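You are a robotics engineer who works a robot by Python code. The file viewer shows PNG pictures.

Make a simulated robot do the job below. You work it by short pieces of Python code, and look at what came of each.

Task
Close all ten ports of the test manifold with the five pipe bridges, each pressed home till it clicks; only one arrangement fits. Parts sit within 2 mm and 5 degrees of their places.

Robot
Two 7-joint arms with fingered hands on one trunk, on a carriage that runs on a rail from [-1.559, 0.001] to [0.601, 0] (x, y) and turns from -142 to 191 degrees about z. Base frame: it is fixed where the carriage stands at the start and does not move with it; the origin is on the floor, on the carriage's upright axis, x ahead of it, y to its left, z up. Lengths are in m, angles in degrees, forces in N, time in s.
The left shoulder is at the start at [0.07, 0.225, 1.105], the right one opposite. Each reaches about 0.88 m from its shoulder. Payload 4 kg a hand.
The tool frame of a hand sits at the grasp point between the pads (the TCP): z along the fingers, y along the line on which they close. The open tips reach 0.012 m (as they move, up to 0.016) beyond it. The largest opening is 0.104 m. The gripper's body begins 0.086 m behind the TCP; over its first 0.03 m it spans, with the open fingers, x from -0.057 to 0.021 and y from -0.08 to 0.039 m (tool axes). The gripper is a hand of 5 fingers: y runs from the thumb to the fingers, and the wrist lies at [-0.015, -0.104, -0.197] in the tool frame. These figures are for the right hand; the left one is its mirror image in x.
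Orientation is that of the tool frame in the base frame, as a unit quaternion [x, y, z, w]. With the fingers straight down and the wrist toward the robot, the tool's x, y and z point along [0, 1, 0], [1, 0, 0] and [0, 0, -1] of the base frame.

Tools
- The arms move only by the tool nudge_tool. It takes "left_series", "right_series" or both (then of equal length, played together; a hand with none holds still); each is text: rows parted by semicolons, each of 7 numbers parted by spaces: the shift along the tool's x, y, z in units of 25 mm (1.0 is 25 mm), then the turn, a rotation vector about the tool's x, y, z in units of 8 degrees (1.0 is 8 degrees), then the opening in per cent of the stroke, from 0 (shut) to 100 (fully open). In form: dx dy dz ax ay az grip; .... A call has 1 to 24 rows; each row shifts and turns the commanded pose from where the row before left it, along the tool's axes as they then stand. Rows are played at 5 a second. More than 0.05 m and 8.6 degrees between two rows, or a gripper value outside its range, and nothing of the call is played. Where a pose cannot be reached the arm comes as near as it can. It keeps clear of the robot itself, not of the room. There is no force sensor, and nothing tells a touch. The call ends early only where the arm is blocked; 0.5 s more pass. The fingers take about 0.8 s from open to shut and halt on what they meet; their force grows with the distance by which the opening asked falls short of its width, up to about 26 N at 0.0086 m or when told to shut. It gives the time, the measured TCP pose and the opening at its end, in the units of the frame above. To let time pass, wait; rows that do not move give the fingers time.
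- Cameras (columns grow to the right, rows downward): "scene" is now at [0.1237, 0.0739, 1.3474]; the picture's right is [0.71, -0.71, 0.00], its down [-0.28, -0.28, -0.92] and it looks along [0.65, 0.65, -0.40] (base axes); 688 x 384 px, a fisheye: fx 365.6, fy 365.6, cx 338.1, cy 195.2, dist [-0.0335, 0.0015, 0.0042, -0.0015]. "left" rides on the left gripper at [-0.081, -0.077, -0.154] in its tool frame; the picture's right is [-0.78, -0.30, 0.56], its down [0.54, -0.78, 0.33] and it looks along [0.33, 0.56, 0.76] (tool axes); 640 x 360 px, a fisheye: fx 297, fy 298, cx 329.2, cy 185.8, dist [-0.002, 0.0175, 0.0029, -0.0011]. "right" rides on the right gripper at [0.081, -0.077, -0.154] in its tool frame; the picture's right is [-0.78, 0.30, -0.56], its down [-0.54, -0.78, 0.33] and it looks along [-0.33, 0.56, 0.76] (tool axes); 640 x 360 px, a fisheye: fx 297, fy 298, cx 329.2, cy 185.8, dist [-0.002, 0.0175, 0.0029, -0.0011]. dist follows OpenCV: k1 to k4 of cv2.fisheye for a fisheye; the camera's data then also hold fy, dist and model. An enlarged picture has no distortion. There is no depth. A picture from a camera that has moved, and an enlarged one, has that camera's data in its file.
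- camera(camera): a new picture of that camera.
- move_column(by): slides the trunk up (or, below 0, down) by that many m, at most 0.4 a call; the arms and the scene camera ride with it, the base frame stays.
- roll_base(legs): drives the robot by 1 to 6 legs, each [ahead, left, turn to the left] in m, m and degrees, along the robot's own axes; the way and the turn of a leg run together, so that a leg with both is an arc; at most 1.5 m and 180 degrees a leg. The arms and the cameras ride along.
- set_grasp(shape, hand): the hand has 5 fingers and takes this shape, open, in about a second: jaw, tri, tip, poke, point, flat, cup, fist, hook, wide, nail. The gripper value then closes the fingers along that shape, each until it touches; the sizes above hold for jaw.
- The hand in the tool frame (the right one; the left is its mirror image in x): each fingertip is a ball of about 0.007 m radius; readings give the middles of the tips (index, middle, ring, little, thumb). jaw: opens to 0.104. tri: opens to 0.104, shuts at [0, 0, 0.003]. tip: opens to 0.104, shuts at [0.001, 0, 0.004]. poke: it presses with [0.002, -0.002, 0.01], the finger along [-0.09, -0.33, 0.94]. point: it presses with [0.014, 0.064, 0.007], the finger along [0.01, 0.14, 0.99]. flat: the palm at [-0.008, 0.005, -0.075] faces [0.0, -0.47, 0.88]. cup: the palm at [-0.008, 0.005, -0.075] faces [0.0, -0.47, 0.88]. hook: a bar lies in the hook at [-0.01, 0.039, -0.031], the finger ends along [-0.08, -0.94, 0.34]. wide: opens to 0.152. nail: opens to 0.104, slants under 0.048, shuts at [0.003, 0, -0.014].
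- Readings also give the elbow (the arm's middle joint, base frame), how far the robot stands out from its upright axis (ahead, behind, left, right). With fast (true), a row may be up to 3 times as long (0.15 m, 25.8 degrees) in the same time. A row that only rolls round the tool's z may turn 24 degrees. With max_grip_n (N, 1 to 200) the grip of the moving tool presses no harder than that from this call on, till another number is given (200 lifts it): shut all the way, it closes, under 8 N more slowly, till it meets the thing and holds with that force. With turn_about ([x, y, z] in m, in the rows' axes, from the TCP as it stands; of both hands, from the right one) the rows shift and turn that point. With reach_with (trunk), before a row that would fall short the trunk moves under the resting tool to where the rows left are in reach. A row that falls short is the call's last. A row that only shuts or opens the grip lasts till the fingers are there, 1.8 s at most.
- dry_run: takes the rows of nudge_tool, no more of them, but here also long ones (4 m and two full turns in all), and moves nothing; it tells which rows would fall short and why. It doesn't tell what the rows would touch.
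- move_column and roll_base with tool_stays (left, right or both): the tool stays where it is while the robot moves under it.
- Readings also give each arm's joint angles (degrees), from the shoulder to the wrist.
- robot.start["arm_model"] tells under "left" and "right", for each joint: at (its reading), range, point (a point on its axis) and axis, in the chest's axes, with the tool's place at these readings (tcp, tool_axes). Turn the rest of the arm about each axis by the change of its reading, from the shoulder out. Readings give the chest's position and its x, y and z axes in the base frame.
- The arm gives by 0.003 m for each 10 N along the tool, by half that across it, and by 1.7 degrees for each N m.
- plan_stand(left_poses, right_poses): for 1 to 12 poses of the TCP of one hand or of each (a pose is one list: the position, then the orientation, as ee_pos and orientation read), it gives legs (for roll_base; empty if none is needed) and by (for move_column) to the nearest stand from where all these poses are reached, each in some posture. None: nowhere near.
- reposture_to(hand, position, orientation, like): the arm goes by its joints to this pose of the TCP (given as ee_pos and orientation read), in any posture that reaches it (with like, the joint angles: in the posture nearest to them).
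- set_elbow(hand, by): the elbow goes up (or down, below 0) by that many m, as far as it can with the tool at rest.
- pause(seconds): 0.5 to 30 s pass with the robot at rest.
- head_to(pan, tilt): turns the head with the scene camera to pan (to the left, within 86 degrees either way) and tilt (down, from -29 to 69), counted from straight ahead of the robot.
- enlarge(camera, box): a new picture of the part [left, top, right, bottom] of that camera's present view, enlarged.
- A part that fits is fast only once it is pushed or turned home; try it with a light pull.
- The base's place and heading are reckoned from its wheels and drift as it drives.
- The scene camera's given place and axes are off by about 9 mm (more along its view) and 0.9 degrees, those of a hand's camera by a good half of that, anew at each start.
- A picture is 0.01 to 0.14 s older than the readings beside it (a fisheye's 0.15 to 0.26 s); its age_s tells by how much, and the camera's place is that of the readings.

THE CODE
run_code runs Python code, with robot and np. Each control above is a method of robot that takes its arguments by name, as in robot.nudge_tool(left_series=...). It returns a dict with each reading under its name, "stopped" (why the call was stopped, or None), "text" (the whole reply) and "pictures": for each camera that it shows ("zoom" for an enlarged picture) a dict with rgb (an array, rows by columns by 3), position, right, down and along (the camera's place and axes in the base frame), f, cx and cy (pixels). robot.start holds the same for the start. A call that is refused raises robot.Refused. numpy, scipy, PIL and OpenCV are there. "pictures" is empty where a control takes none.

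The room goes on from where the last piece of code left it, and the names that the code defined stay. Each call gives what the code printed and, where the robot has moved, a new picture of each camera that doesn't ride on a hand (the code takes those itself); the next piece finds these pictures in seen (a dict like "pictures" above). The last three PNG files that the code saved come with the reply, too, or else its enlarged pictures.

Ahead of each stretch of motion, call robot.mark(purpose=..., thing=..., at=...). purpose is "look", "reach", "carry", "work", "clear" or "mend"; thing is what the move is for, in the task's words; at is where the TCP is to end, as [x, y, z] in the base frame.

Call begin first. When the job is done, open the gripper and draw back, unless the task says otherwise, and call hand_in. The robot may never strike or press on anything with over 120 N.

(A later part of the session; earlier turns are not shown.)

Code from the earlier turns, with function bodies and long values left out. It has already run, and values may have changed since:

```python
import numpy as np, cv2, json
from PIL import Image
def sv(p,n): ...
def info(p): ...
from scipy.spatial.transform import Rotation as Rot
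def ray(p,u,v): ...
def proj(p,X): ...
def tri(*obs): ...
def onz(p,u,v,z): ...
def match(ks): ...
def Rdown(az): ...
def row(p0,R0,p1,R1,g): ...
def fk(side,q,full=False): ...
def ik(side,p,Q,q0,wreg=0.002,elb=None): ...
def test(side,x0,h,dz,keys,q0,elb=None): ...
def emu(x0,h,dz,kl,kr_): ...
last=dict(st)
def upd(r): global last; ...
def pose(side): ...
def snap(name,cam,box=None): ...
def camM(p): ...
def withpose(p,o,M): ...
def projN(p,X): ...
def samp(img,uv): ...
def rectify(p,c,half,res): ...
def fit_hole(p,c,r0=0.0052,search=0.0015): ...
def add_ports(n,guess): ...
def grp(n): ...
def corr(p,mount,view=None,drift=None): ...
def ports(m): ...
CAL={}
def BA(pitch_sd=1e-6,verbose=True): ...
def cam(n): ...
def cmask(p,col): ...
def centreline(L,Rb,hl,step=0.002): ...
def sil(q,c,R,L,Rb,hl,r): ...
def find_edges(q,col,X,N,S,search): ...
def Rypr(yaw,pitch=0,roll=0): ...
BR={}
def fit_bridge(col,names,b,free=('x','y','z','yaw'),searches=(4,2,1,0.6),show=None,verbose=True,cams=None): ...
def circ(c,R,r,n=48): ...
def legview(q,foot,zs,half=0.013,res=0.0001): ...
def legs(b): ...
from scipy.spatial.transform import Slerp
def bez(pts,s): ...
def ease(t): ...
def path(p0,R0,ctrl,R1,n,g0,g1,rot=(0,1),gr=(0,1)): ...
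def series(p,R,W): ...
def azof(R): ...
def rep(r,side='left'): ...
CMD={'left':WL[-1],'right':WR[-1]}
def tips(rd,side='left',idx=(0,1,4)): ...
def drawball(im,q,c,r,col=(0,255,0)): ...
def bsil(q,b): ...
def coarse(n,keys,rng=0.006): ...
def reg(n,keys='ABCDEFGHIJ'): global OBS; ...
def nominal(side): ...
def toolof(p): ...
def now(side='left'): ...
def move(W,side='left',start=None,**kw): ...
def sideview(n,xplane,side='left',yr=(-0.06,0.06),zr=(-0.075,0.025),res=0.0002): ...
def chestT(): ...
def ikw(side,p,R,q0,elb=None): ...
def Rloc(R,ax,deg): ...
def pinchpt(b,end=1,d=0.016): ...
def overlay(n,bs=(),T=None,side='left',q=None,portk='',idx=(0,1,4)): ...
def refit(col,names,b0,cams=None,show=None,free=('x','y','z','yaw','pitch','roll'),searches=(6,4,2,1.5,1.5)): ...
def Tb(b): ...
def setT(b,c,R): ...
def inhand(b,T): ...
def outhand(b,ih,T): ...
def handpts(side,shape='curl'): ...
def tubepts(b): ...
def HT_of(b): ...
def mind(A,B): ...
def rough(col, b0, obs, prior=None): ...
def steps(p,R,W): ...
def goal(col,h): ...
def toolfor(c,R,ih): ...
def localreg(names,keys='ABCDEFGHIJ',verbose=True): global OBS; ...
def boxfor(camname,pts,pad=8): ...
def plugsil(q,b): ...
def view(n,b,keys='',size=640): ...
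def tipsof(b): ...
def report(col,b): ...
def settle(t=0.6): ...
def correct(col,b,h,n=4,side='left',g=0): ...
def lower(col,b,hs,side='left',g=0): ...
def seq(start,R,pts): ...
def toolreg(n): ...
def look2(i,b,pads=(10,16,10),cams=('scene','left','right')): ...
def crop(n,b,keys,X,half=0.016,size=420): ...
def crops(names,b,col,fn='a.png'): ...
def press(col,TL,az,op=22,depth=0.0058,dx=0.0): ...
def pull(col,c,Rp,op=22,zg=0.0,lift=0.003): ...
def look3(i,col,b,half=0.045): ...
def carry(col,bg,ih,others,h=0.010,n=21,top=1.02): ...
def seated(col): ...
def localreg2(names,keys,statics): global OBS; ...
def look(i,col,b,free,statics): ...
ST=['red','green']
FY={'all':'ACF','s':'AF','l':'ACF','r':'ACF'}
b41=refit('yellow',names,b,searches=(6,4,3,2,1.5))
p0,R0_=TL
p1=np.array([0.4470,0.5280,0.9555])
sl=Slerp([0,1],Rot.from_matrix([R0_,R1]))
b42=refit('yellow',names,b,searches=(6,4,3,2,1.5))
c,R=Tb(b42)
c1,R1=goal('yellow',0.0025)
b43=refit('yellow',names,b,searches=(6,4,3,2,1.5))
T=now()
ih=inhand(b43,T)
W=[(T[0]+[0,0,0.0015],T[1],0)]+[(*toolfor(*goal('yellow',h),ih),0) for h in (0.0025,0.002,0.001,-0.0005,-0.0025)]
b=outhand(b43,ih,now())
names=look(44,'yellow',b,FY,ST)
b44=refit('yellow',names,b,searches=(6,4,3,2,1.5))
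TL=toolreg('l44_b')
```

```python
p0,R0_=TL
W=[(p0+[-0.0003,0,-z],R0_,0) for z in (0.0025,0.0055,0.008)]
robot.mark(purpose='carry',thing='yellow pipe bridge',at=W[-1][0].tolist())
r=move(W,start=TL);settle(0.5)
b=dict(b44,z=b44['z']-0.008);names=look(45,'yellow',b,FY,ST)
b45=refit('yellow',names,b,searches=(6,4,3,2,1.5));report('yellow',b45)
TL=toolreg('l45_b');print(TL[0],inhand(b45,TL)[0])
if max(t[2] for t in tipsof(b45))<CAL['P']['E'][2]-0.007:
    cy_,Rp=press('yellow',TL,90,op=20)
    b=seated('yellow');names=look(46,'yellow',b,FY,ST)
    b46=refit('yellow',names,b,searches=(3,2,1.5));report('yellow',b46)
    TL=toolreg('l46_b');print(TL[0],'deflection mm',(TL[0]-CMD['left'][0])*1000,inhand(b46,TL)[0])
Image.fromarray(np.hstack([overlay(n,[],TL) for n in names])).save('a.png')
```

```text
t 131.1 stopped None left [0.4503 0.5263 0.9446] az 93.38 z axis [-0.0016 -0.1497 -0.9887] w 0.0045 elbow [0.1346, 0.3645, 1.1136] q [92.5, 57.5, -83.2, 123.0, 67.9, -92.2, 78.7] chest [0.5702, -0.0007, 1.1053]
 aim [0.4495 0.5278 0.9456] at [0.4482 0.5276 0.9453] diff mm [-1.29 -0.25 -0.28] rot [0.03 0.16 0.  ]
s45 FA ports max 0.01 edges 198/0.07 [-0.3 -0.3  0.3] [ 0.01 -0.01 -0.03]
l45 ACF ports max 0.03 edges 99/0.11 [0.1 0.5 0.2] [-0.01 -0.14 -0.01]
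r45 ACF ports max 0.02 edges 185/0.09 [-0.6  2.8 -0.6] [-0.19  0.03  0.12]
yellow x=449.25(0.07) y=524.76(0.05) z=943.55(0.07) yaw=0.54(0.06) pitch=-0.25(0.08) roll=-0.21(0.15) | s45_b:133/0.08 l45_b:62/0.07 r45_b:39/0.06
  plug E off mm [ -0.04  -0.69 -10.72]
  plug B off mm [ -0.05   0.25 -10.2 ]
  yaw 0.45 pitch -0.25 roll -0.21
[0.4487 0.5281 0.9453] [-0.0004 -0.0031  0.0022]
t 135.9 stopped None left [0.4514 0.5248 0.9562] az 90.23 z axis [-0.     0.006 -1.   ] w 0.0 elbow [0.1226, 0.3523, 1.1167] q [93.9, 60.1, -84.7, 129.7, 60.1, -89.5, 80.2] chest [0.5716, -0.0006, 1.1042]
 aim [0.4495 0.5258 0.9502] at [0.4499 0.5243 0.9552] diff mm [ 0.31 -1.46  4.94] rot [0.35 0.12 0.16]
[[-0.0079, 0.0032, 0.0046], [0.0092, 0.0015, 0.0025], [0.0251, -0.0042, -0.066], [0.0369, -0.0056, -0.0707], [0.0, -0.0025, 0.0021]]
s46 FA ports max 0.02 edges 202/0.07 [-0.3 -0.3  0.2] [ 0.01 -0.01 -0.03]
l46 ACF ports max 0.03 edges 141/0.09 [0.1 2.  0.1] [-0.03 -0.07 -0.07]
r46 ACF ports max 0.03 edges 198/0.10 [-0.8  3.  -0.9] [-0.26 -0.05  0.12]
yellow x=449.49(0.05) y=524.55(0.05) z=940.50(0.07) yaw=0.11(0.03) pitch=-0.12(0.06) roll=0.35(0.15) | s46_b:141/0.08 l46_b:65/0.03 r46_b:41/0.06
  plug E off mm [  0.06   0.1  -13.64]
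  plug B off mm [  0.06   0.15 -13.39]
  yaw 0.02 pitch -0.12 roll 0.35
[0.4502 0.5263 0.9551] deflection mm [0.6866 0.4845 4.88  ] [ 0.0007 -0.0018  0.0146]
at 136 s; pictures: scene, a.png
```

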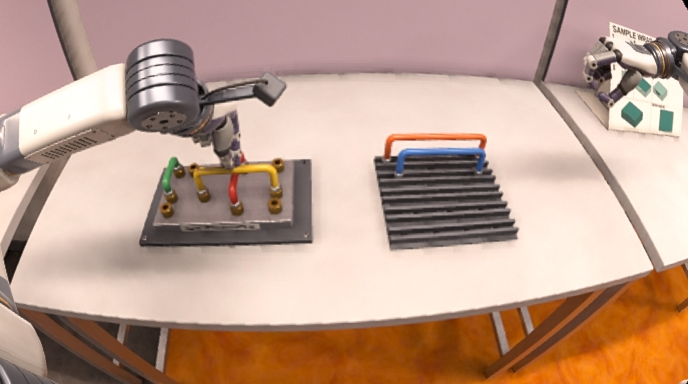

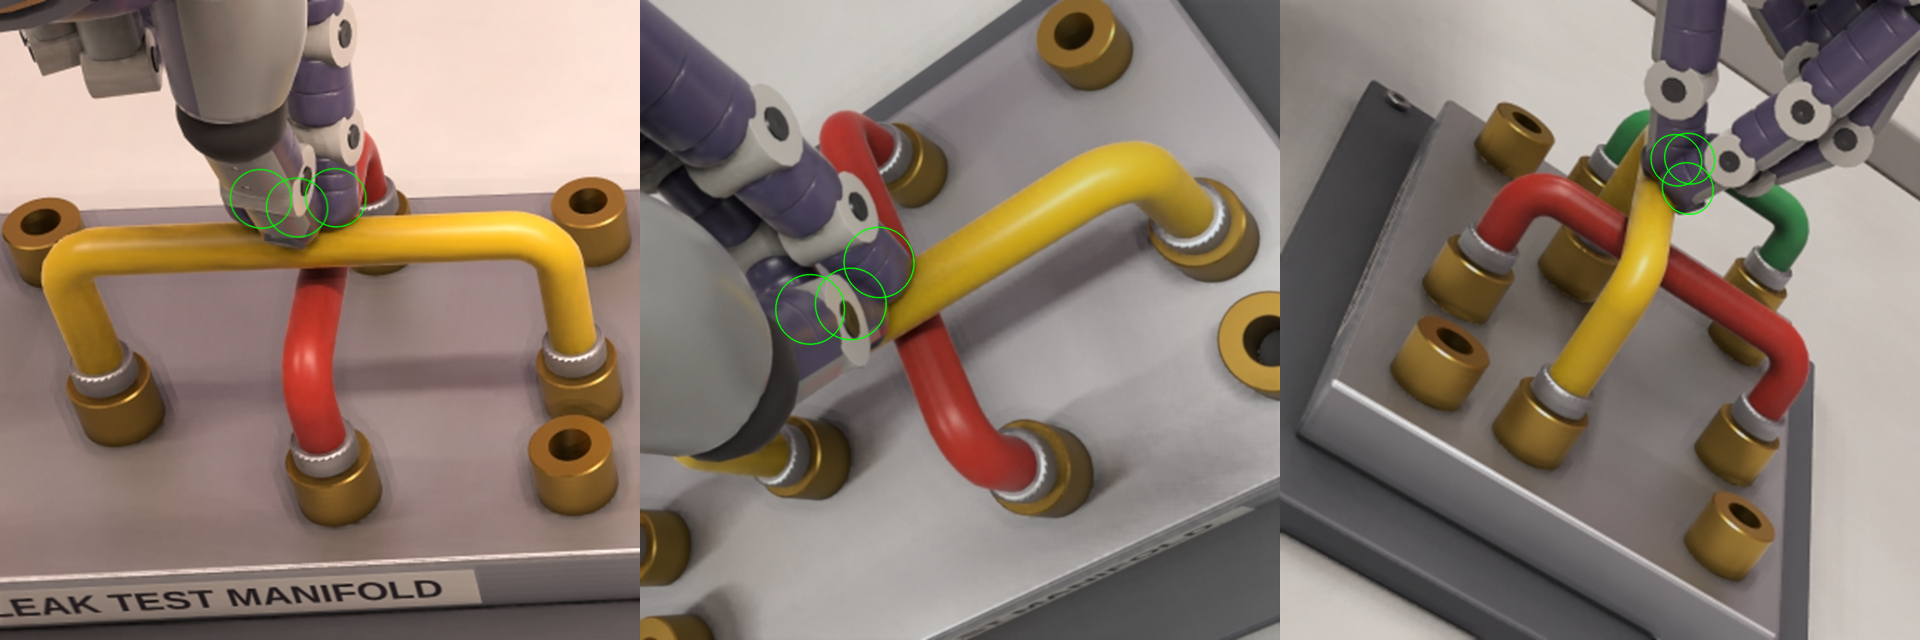

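```python
pull('yellow',cy_+[0.025,0,0],Rp,op=20,zg=-0.001)
names=look(47,'yellow',b46,FY,ST)
b47=refit('yellow',names,b46,searches=(4,3,2,1.5));report('yellow',b47)
TL=toolreg('l47_b');print(TL[0],'deflection mm',(TL[0]-CMD['left'][0])*1000,inhand(b47,TL)[0])
Image.fromarray(np.hstack([overlay(n,[],TL) for n in names])).save('a.png')
```

```text
t 139.4 stopped None left [0.476  0.5257 0.9411] az 90.11 z axis [-0.002 -0.004 -1.   ] w 0.0074 elbow [0.145, 0.3749, 1.1146] q [92.0, 55.3, -85.1, 128.4, 58.1, -90.8, 83.5] chest [0.5707, -0.0003, 1.1028]
 aim [0.4745 0.5268 0.9422] at [0.4743 0.5254 0.942 ] diff mm [-0.21 -1.35 -0.25] rot [-0.15  0.11  0.12]
[[-0.0081, 0.0104, 0.0047], [0.0082, 0.0102, 0.0031], [0.0245, -0.0058, -0.0609], [0.0364, -0.0065, -0.066], [0.0001, -0.0141, 0.0034]] 0.0074
s47 FA ports max 0.02 edges 188/0.09 [-0.3 -0.4  0.3] [ 0.01 -0.01 -0.02]
l47 ACF ports max 0.04 edges 92/0.07 [-0.2  0.3  0.4] [-0.09 -0.01  0.01]
r47 ACF ports max 0.02 edges 168/0.07 [-1.   2.4 -0.3] [-0.24 -0.02  0.17]
yellow x=449.48(0.05) y=524.68(0.06) z=940.37(0.07) yaw=0.05(0.03) pitch=-0.09(0.06) roll=0.18(0.15) | s47_b:131/0.06 l47_b:64/0.05 r47_b:32/0.04
  plug E off mm [  0.03   0.12 -13.74]
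  plug B off mm [  0.03   0.05 -13.55]
  yaw -0.03 pitch -0.09 roll 0.18
[0.4745 0.5271 0.9418] deflection mm [-0.0113  0.298  -0.387 ] [ 0.0251 -0.0023  0.0015]
at 140 s; pictures: scene, a.png
```

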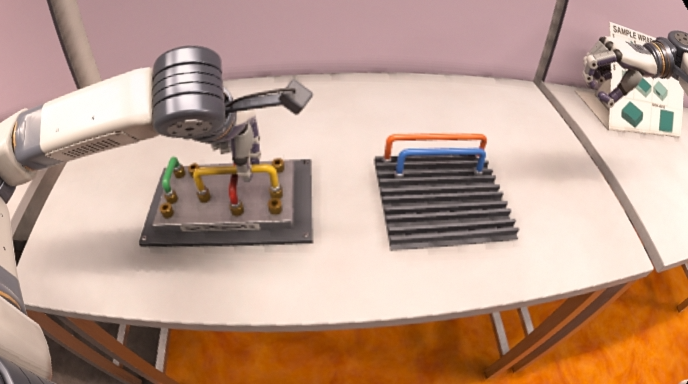

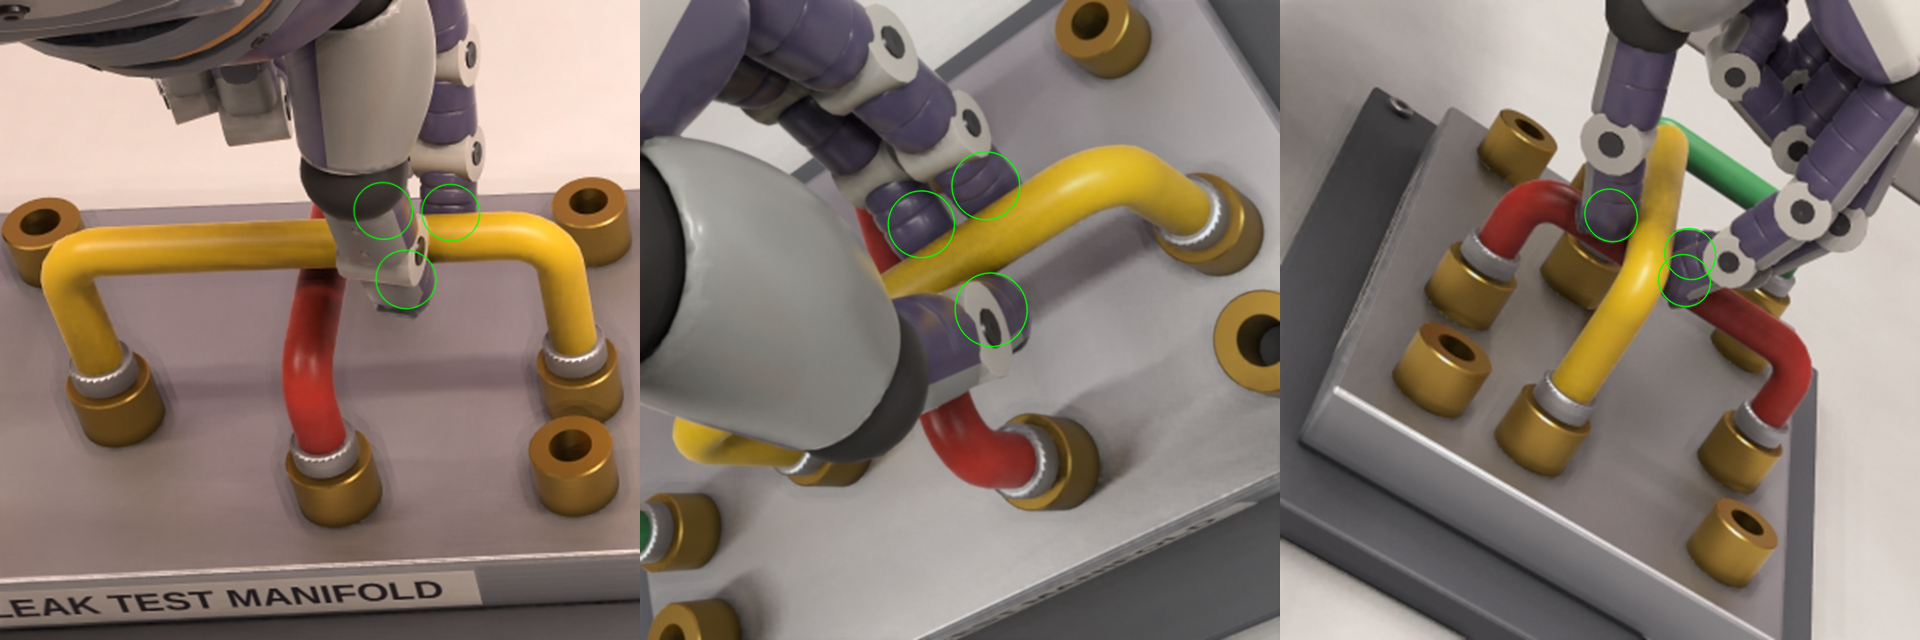

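```python
pc,Rc,_=CMD['left'];g=BR['blue'];hov=np.array([g['x']-0.001,g['y']+0.0005,g['z']+0.030]);Rg=Rdown(g['yaw']+90+2)
s=pc+[0,0,0.003]
robot.mark(purpose='work',thing='yellow pipe bridge (light pull)',at=s.tolist())
r=move([(s,Rc,0),(s,Rc,0)],start=(pc,Rc));print(r['left_fingertips'])
names=look(48,'yellow',b47,FY,ST);b48=refit('yellow',names,b47,searches=(4,3,2,1.5));report('yellow',b48)
TL=toolreg('l48_b');print('deflection mm',(TL[0]-s)*1000,inhand(b48,TL)[0])
if max(t[2] for t in tipsof(b48))<CAL['P']['E'][2]-0.0131:
    W=[(s,Rc,20)]*2+path(s,Rc,[s+[0,0,0.075],(0.63,0.55,1.0),hov+[0,0,0.07],hov],Rg,14,20,20)
    print(steps(s,Rc,W),robot.dry_run(left_series=series(s,Rc,W))['text'].split('\n')[0])
    robot.mark(purpose='reach',thing='blue pipe bridge',at=[g['x'],g['y'],g['z']+0.002])
    r=move(W,start=(s,Rc));settle();print(last['left_fingertips']);CMD['left']=W[-1]
    names,TL=look3(49,'blue',g)
    for n in names:
        bb=refit('blue',[n],g,free=('x','y','yaw'),searches=(5,3,2,1.5));print('   in tool',inhand(bb,TL)[0])
    Image.fromarray(np.hstack([overlay(n,[g],TL) for n in names])).save('a.png')
```

```text
t 140.4 stopped None left [0.4741 0.5269 0.9461] az 90.23 z axis [-0.002 -0.    -1.   ] w 0.0075 elbow [0.147, 0.3747, 1.113] q [92.3, 55.3, -84.8, 128.3, 58.6, -91.0, 83.3] chest [0.5707, -0.0008, 1.1029]
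 aim [0.4745 0.5268 0.9452] at [0.4745 0.5269 0.9453] diff mm [-0.    0.08  0.05] rot [-0.06  0.03  0.13]
[[-0.0081, 0.0104, 0.0047], [0.0082, 0.0102, 0.0031], [0.0245, -0.0058, -0.0609], [0.0364, -0.0065, -0.066], [0.0001, -0.0141, 0.0034]]
s48 FA ports max 0.04 edges 190/0.08 [-0.4 -0.   0.1] [ 0.01 -0.02 -0.04]
l48 ACF ports max 0.03 edges 96/0.06 [-0.2  0.3 -1.4] [-0.08 -0.04 -0.01]
r48 ACF ports max 0.04 edges 175/0.08 [-1.   2.9 -0.4] [-0.26 -0.03  0.17]
yellow x=449.51(0.05) y=524.74(0.06) z=940.34(0.07) yaw=0.05(0.04) pitch=-0.10(0.06) roll=0.03(0.16) | s48_b:131/0.05 l48_b:63/0.05 r48_b:32/0.07
  plug E off mm [  0.07   0.02 -13.77]
  plug B off mm [  0.07  -0.05 -13.57]
  yaw -0.03 pitch -0.10 roll 0.03
deflection mm [-0.0926  0.171  -1.5527] [ 0.0249 -0.0022  0.0033]
[np.float64(0.034432699106718444), np.float64(0.19988169746062787)] every row is in reach
t 144.7 stopped None left [0.7892 0.5706 0.9463] az 92.18 z axis [ 0.0001 -0.004  -1.    ] w 0.0208 elbow [0.4584, 0.4404, 1.1323] q [94.4, -1.1, -88.9, 75.9, 57.2, -92.3, 89.7] chest [0.5704, -0.0005, 1.1031]
 aim [0.7889 0.5708 0.9461] at [0.7892 0.57   0.9452] diff mm [ 0.27 -0.77 -0.94] rot [-0.23  0.06  0.01]
[[-0.0085, 0.018, 0.0047], [0.0076, 0.0188, 0.0044], [0.025, -0.0065, -0.0558], [0.0374, -0.0079, -0.0622], [-0.0002, -0.0183, 0.0029]]
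blue x=790.04(0.06) y=575.77(0.04) yaw=-0.11(0.05) | s49_b:146/0.11
   in tool [-0.0012  0.006   0.0294]
blue x=788.86(0.23) y=573.42(0.05) yaw=-0.11(0.07) | l49_b:69/0.15
   in tool [0.0001 0.0037 0.0294]
blue x=785.78(0.31) y=576.15(0.04) yaw=0.41(0.07) | r49_b:112/0.17
   in tool [0.0031 0.0065 0.0294]
at 145 s; pictures: scene, a.png
```

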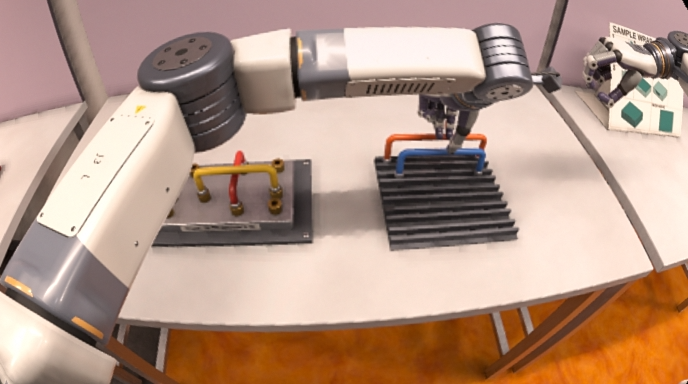

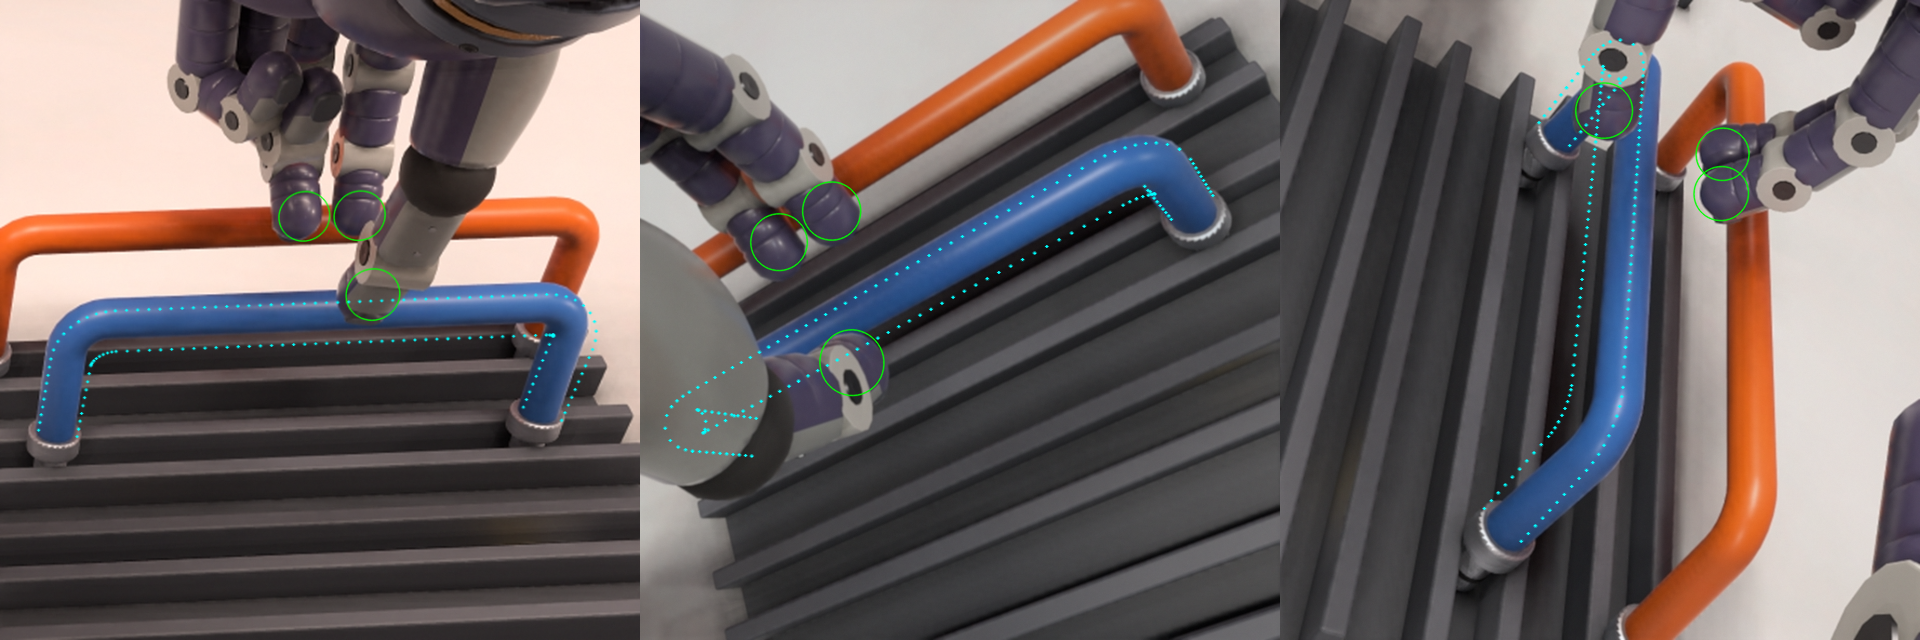

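```python
CAL['view']['s49']=CAL['view']['s47'];CAL['view']['r49']=np.array([-.0007,.003,-.0006,*np.radians([-.19,.03,.13])])
snap('s49_o','scene',[375,115,500,200]);snap('r49_o','right',[225,170,305,300])
bl=refit('blue',['s49_b','r49_b'],dict(g,y=0.5755,roll=-5),searches=(4,3,2,1.5));print(tipsof(bl))
og=refit('orange',['s49_o','r49_o'],BR['orange'],searches=(4,3,2,1.5));print(tipsof(og))
bb=refit('blue',['l49_b'],bl,free=('x','y','yaw'),searches=(4,3,2,1.5));print(inhand(bb,TL)[0],inhand(bl,TL)[0])
```

```text
blue x=789.86(0.05) y=577.93(0.08) z=914.39(0.09) yaw=-0.02(0.04) pitch=-0.18(0.06) roll=-7.63(0.20) | s49_b:145/0.12 r49_b:117/0.20
[array([0.715 , 0.5697, 0.8527]), array([0.865 , 0.5697, 0.8532])]
orange x=789.63(0.05) y=612.37(0.12) z=918.52(0.12) yaw=0.08(0.04) pitch=-0.23(0.05) roll=-1.45(0.29) | s49_o:118/0.16 r49_o:116/0.25
[array([0.6999, 0.6106, 0.8522]), array([0.8799, 0.6108, 0.8529])]
blue x=789.45(0.08) y=574.23(0.05) yaw=-0.20(0.07) | l49_b:86/0.20
[-0.0005  0.0045  0.0312] [-0.0011  0.0081  0.0311]
at 145 s; pictures: 705_zoom.png, 706_zoom.png
```

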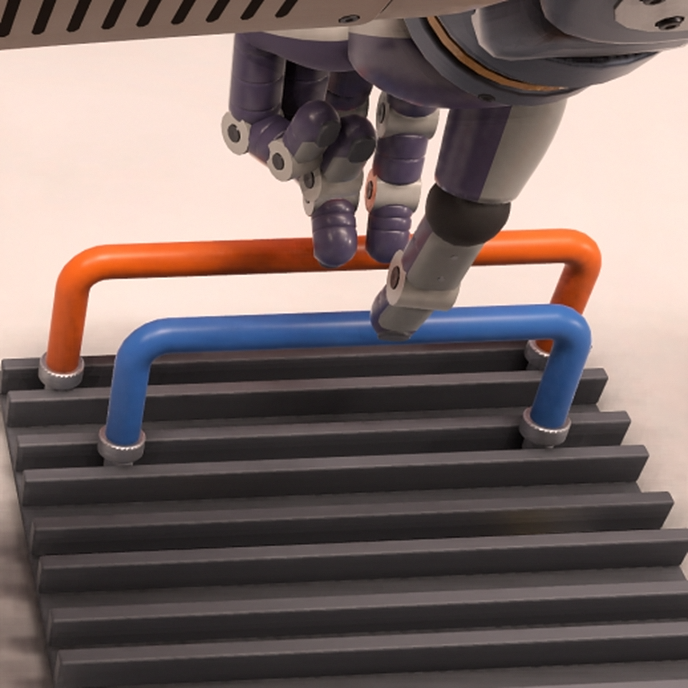

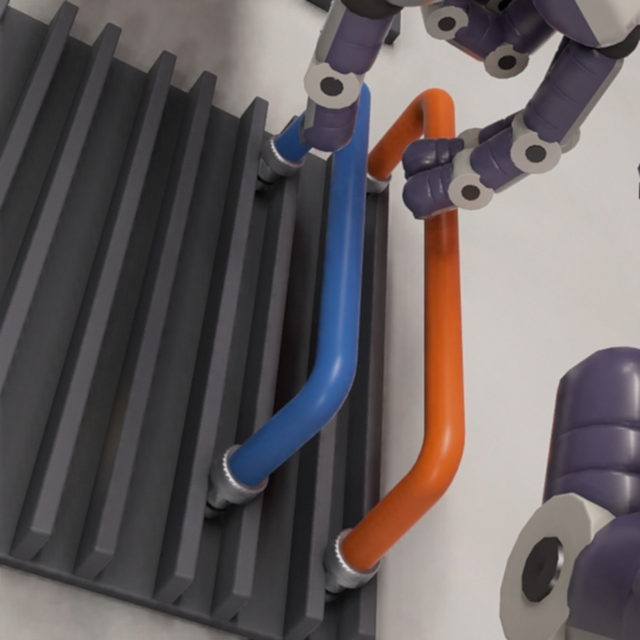

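```python
p0,R0_=TL;Rg2=Rot.from_euler('x',5,degrees=True).as_matrix()@R0_;print(Rg2[:,2])
tube=np.array([0.7897,0.5755,0.9158]);pg=tube-Rg2@np.array([0,0.0012,0.002])
W=path(p0,R0_,[pg+[0,0,0.018],pg],Rg2,5,16.5,16.5,rot=(0,0.6))+[(pg,Rg2,16.5),(pg,Rg2,0)]
robot.mark(purpose='reach',thing='blue pipe bridge',at=pg.tolist())
r=move(W,start=TL,max_grip_n=3);settle();print(last['left_fingertips'],last['left_width']);CMD['left']=W[-1]
names,TL=look3(50,'blue',g);CAL['view']['s50']=CAL['view']['s47']
for n in names:
    bb=refit('blue',[n],dict(g,y=0.572),free=('x','y','yaw','roll'),searches=(5,3,2,1.5));print('   in tool',inhand(bb,TL)[0])
bg=refit('blue',['s50_b','r50_b'],bb,searches=(3,2,1.5));print(inhand(bg,TL))
Image.fromarray(np.hstack([overlay(n,[bg],TL) for n in names])).save('a.png')
```

```text
[ 0.0001  0.0841 -0.9965]
t 147.7 stopped None left [0.7915 0.574  0.9195] az 92.30 z axis [ 0.0002  0.0879 -0.9961] w 0.009 elbow [0.4589, 0.4423, 1.1199] q [92.3, -1.1, -93.1, 78.7, 51.0, -90.4, 94.6] chest [0.5715, -0.0003, 1.1061]
 aim [0.7897 0.5741 0.9177] at [0.7913 0.5758 0.9185] diff mm [1.56 1.68 0.79] rot [ 0.11 -0.05  0.13]
[[-0.0092, 0.0105, 0.0043], [0.0088, 0.0109, 0.0042], [0.0255, -0.0066, -0.0614], [0.0367, -0.0081, -0.0658], [0.0003, -0.0123, 0.0027]] 0.0082
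blue x=789.37(0.07) y=574.52(0.04) yaw=0.07(0.05) roll=-4.33(0.41) | s50_b:134/0.06
   in tool [ 0.002  -0.0015  0.0023]
blue x=790.80(0.06) y=573.95(0.07) yaw=0.04(0.08) roll=-3.82(0.42) | l50_b:91/0.10
   in tool [ 0.0006 -0.0021  0.0022]
blue x=789.66(0.28) y=574.99(0.04) yaw=0.14(0.05) roll=-4.05(0.34) | r50_b:101/0.09
   in tool [ 0.0017 -0.0011  0.0023]
blue x=789.64(0.05) y=575.38(0.08) z=915.40(0.08) yaw=-0.01(0.05) pitch=-0.12(0.06) roll=-4.64(0.19) | s50_b:134/0.06 r50_b:101/0.11
(array([ 0.0017, -0.0007,  0.0031]), array([[-0.9992, -0.0393, -0.0057],
       [-0.0397,  0.9855,  0.1649],
       [-0.0009,  0.165 , -0.9863]]))
at 148 s; pictures: scene, a.png
```

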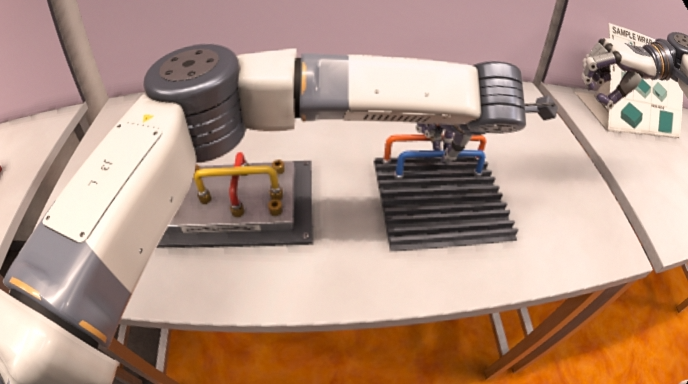

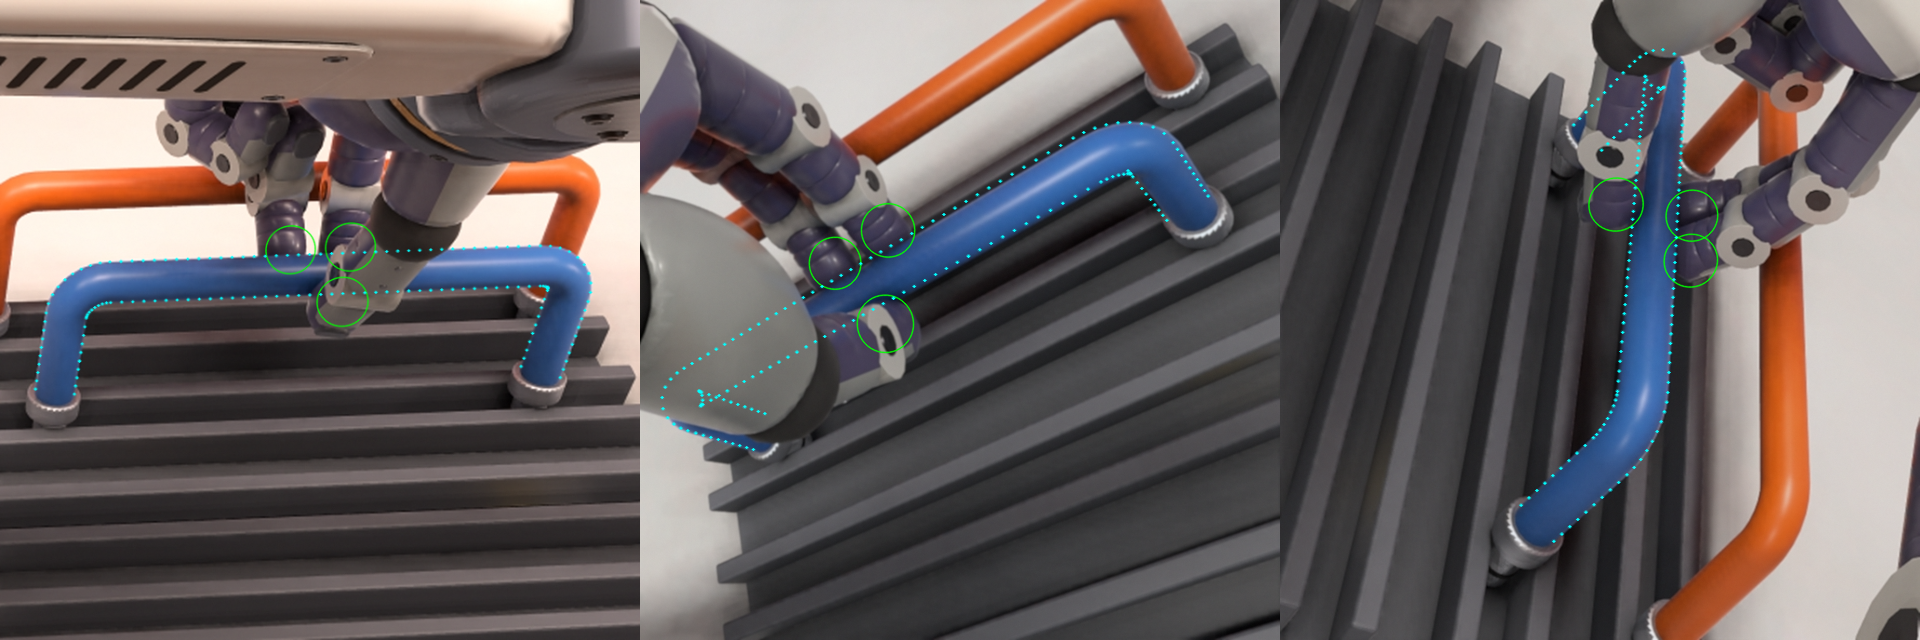

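```python
bg=dict(bg,y=0.5745,z=0.916,roll=-4.2);ih=inhand(bg,TL)
W=carry('blue',bg,ih,[BR['orange'],seated('red'),seated('green'),seated('yellow')],h=0.008,n=17,top=1.025)
W[0]=(W[0][0]+[0,0.0003,0],*W[0][1:]);W[1]=(W[1][0]+[0,0.001,0],*W[1][1:])
robot.mark(purpose='carry',thing='blue pipe bridge',at=toolfor(*goal('blue',-0.010),ih)[0].tolist())
r=move(W);settle(0.8);print(last['left_fingertips'],last['left_width'])
FB={'all':'AF'};ST=['red','green','yellow']
b=outhand(bg,ih,now());names=look(51,'blue',b,FB,ST)
b51=refit('blue',names,b,searches=(6,4,3,2,1.5));report('blue',b51)
TL=toolreg('l51_b');print(TL[0],inhand(b51,TL))
Image.fromarray(np.hstack([view(n,b51,'IC') for n in names])).save('a.png');crops(names,b51,'blue','b.png')
```

```text
[np.float64(0.03485362325004859), np.float64(0.4669442375859283)] every row is in reach [0.036 0.036 0.037 0.038 0.039 0.04  0.044 0.048 0.052 0.056 0.063 0.059 0.049 0.057 0.065 0.052 0.035 0.03  0.03 ]
t 152.5 stopped None left [0.4358 0.5862 0.9688] az 92.52 z axis [-0.0095  0.1614 -0.9868] w 0.0095 elbow [0.1223, 0.3527, 1.1248] q [94.9, 60.4, -87.9, 124.4, 50.2, -84.6, 79.3] chest [0.5701, -0.0003, 1.106]
 aim [0.4361 0.586  0.9686] at [0.4355 0.587  0.969 ] diff mm [-0.64  0.99  0.41] rot [0.24 0.39 0.23]
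[[-0.0092, 0.0105, 0.0043], [0.0088, 0.0109, 0.0042], [0.0255, -0.0066, -0.0614], [0.0367, -0.0081, -0.0658], [0.0003, -0.0123, 0.0027]] 0.0095
s51 FA ports max 0.02 edges 382/0.07 [-0.3 -0.3  0.2] [ 0.01 -0.01 -0.03]
l51 AF ports max 0.01 edges 279/0.08 [-0.5 -0.6  0.6] [-0.11 -0.06  0.  ]
r51 AF ports max 0.04 edges 275/0.06 [-1.2  2.2 -0.5] [-0.33  0.03  0.12]
blue x=434.46(0.04) y=584.86(0.06) z=965.41(0.06) yaw=1.54(0.03) pitch=0.63(0.04) roll=-2.04(0.14) | s51_b:137/0.07 l51_b:95/0.04 r51_b:43/0.04
  plug I off mm [-0.58 -4.02  8.26]
  plug C off mm [-0.65 -0.21  6.61]
  yaw 1.45 pitch 0.63 roll -2.04
[0.4351 0.5861 0.9695] (array([ 0.0007, -0.0018,  0.0039]), array([[-0.9998, -0.0175, -0.0111],
       [-0.0193,  0.9807,  0.1947],
       [ 0.0075,  0.1949, -0.9808]]))
at 153 s; pictures: scene, a.png, b.png
```

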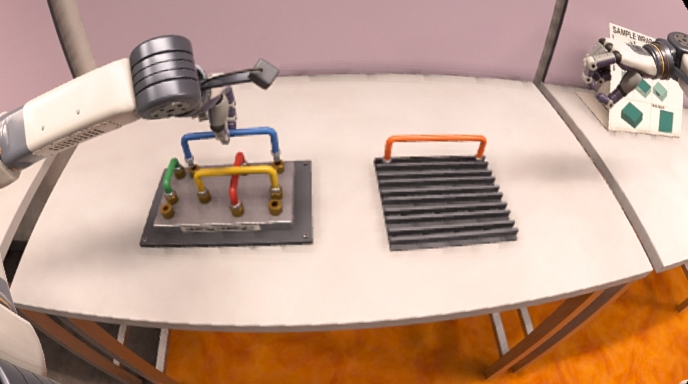

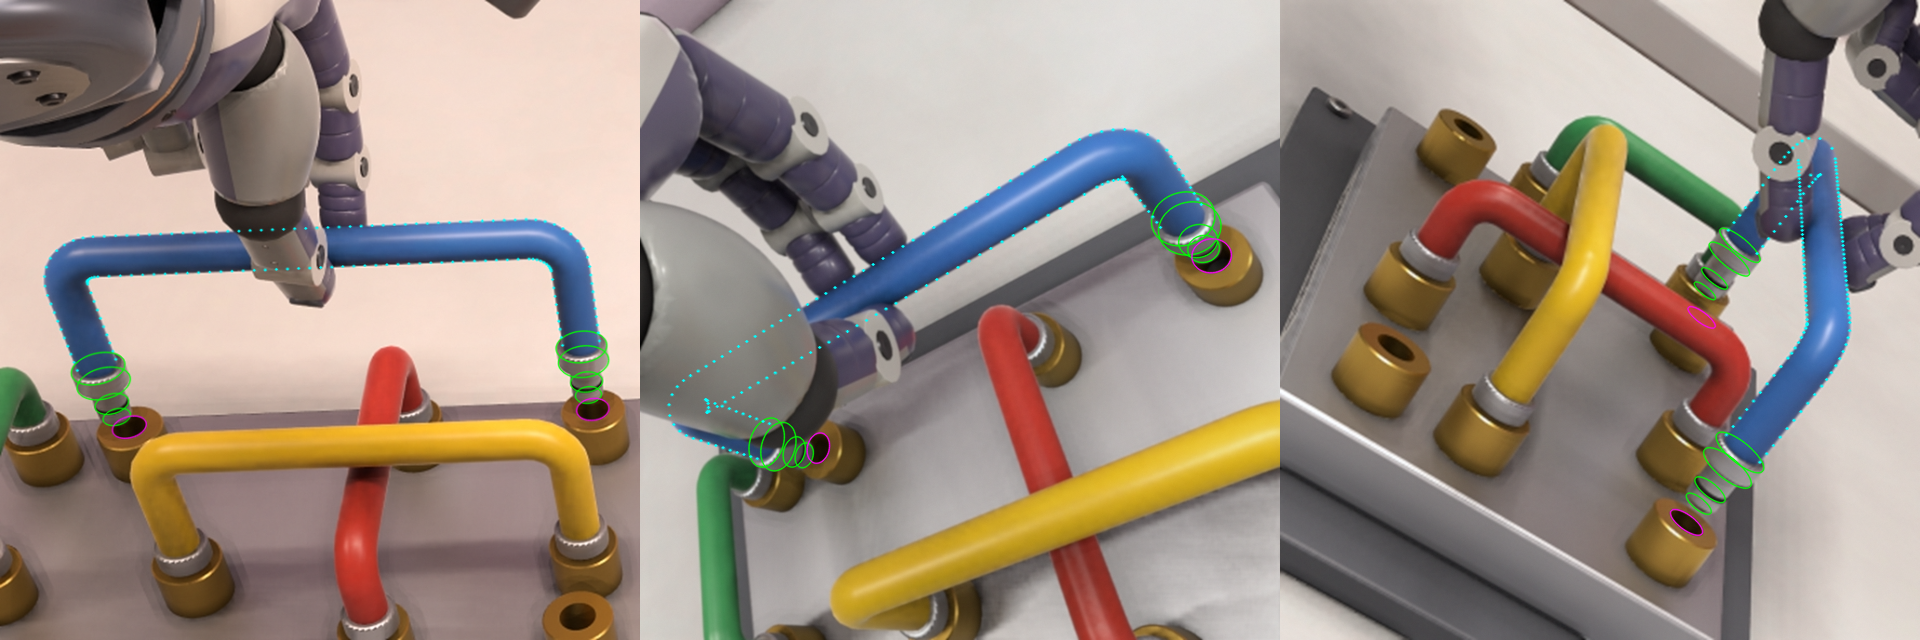

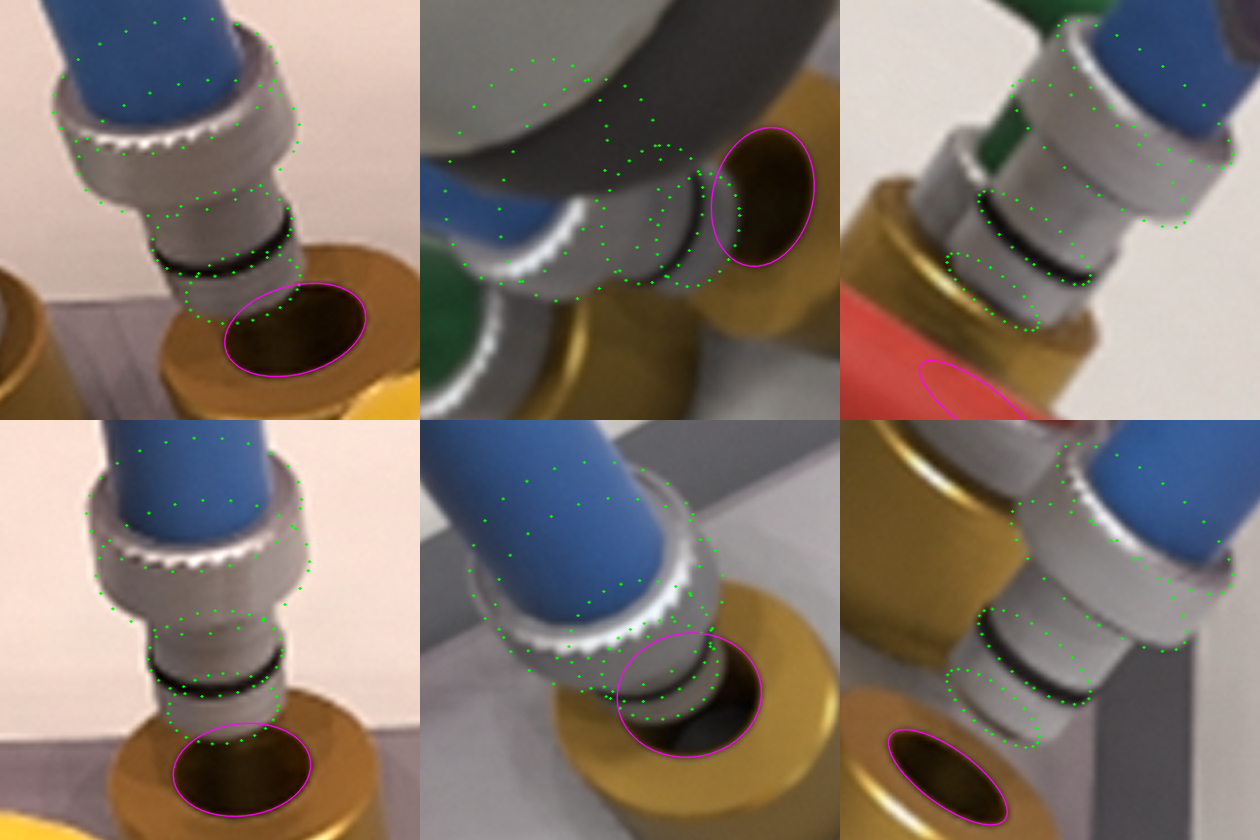

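```python
W,ih=lower('blue',b51,[0.0055,0.0035,0.0022])
robot.mark(purpose='carry',thing='blue pipe bridge',at=toolfor(*goal('blue',-0.010),ih)[0].tolist())
r=move(W);settle()
b=outhand(b51,ih,now());names=look(52,'blue',b,FB,ST)
b52=refit('blue',names,b,searches=(4,3,2,1.5));report('blue',b52)
TL=toolreg('l52_b');print(TL[0],inhand(b52,TL));crops(names,b52,'blue','b.png')
```

```text
t 154.2 stopped None left [0.4363 0.5849 0.9642] az 91.36 z axis [ 0.0118  0.1972 -0.9803] w 0.0095 elbow [0.1172, 0.3479, 1.1199] q [93.7, 62.0, -88.1, 126.0, 47.5, -82.0, 79.6] chest [0.5705, -0.0003, 1.106]
 aim [0.4354 0.5866 0.9642] at [0.4356 0.5857 0.9647] diff mm [ 0.19 -0.91  0.58] rot [-0.16 -0.34 -0.08]
s52 FA ports max 0.03 edges 381/0.07 [-0.3 -0.3  0.2] [ 0.01 -0.01 -0.03]
l52 AF ports max 0.01 edges 279/0.08 [-0.4  0.5  0.7] [-0.14 -0.02  0.06]
r52 AF ports max 0.04 edges 289/0.07 [-1.2  2.4 -0.7] [-0.33  0.04  0.12]
blue x=434.37(0.04) y=584.59(0.07) z=960.80(0.06) yaw=0.09(0.03) pitch=-0.24(0.04) roll=-0.32(0.15) | s52_b:137/0.06 l52_b:95/0.06 r52_b:43/0.05
  plug I off mm [ 0.18 -0.51  2.48]
  plug C off mm [ 0.18 -0.49  3.11]
  yaw 0.01 pitch -0.24 roll -0.32
[0.435  0.5856 0.965 ] (array([ 0.0007, -0.0018,  0.0039]), array([[-0.9998, -0.0173, -0.0119],
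       [-0.0193,  0.9803,  0.1968],
       [ 0.0083,  0.197 , -0.9804]]))
at 155 s; pictures: scene, b.png
```

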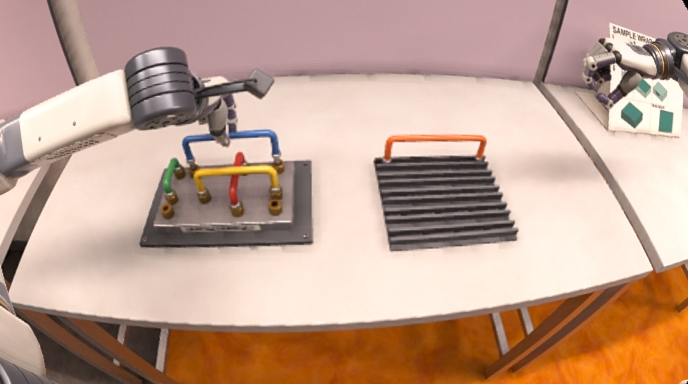

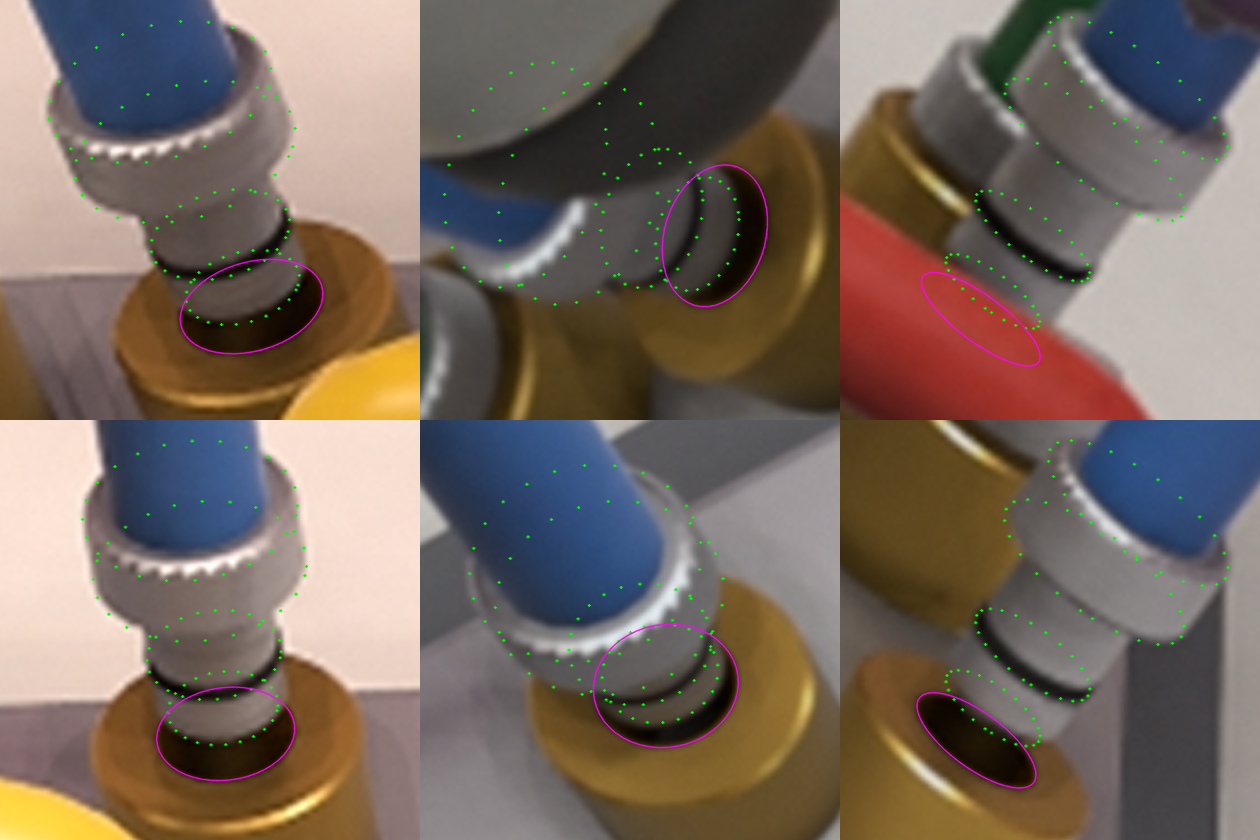

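```python
p0,R0_=TL;d=np.array([-0.0001,0.0003,0])
W=[(p0+d-[0,0,z],R0_,0) for z in (0.001,0.0025,0.0045,0.0068)]
robot.mark(purpose='carry',thing='blue pipe bridge',at=(p0-[0,0,0.013]).tolist())
r=move(W,start=TL);settle(0.5)
b=dict(b52,z=b52['z']-0.0068);names=look(53,'blue',b,FB,ST)
b53=refit('blue',names,b,searches=(6,4,3,2,1.5));report('blue',b53)
TL=toolreg('l53_b');print(TL[0],inhand(b53,TL)[0])
if max(t[2] for t in tipsof(b53))<CAL['P']['E'][2]-0.002:
    p0,R0_=TL;r=move([(p0-[0,0,z],R0_,0) for z in (0.003,0.0065)],start=TL);settle(0.5)
    b=dict(b53,z=b53['z']-0.0065);names=look(54,'blue',b,FB,ST)
    b54=refit('blue',names,b,searches=(6,4,3,2,1.5));report('blue',b54)
    TL=toolreg('l54_b');print(TL[0],inhand(b54,TL)[0])
Image.fromarray(np.hstack([overlay(n,[],TL) for n in names])).save('a.png')
```

```text
t 155.9 stopped None left [0.4361 0.5847 0.9575] az 91.35 z axis [ 0.0098  0.1952 -0.9807] w 0.0094 elbow [0.1147, 0.3482, 1.1118] q [92.8, 62.0, -88.5, 126.1, 46.4, -81.5, 80.0] chest [0.5703, -0.0004, 1.106]
 aim [0.4349 0.5859 0.9582] at [0.4347 0.5858 0.9574] diff mm [-0.14 -0.13 -0.82] rot [0.12 0.16 0.01]
s53 FA ports max 0.02 edges 381/0.07 [-0.3 -0.3  0.2] [ 0.01 -0.01 -0.03]
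l53 AF ports max 0.02 edges 278/0.08 [-0.1  0.4  0.6] [-0.15 -0.11 -0.01]
r53 AF ports max 0.04 edges 282/0.07 [-1.2  2.3 -0.5] [-0.32  0.04  0.13]
blue x=434.03(0.05) y=584.55(0.07) z=953.39(0.06) yaw=-0.21(0.03) pitch=-0.32(0.04) roll=0.13(0.15) | s53_b:137/0.08 l53_b:94/0.06 r53_b:42/0.05
  plug I off mm [-0.07  0.32 -5.04]
  plug C off mm [-0.07 -0.46 -4.2 ]
  yaw -0.30 pitch -0.32 roll 0.13
[0.4349 0.5858 0.9576] [ 0.001  -0.0021  0.0039]
t 157.2 stopped None left [0.4356 0.5862 0.9505] az 91.35 z axis [ 0.0098  0.1971 -0.9803] w 0.0094 elbow [0.115, 0.3464, 1.1131] q [92.0, 62.1, -88.8, 126.1, 45.4, -81.1, 80.5] chest [0.5703, -0.0004, 1.106]
 aim [0.4349 0.5858 0.9511] at [0.4356 0.5866 0.9506] diff mm [ 0.69  0.72 -0.5 ] rot [ 0.21 -0.01  0.03]
s54 FA ports max 0.03 edges 378/0.07 [-0.3 -0.3  0.2] [ 0.01 -0.01 -0.03]
l54 AF ports max 0.02 edges 280/0.08 [-0.8 -0.1  1.3] [-0.17  0.01 -0.02]
r54 AF ports max 0.04 edges 279/0.07 [-1.4  2.1 -0.7] [-0.32  0.04  0.12]
blue x=434.06(0.05) y=584.83(0.07) z=947.26(0.06) yaw=-0.14(0.03) pitch=-0.31(0.04) roll=0.12(0.16) | s54_b:137/0.06 l54_b:95/0.07 r54_b:41/0.08
  plug I off mm [ -0.06   0.5  -11.16]
  plug C off mm [ -0.06  -0.09 -10.34]
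  yaw -0.23 pitch -0.31 roll 0.12
[0.4348 0.586  0.9517] [ 0.0009 -0.002   0.0041]
at 158 s; pictures: scene, a.png
```

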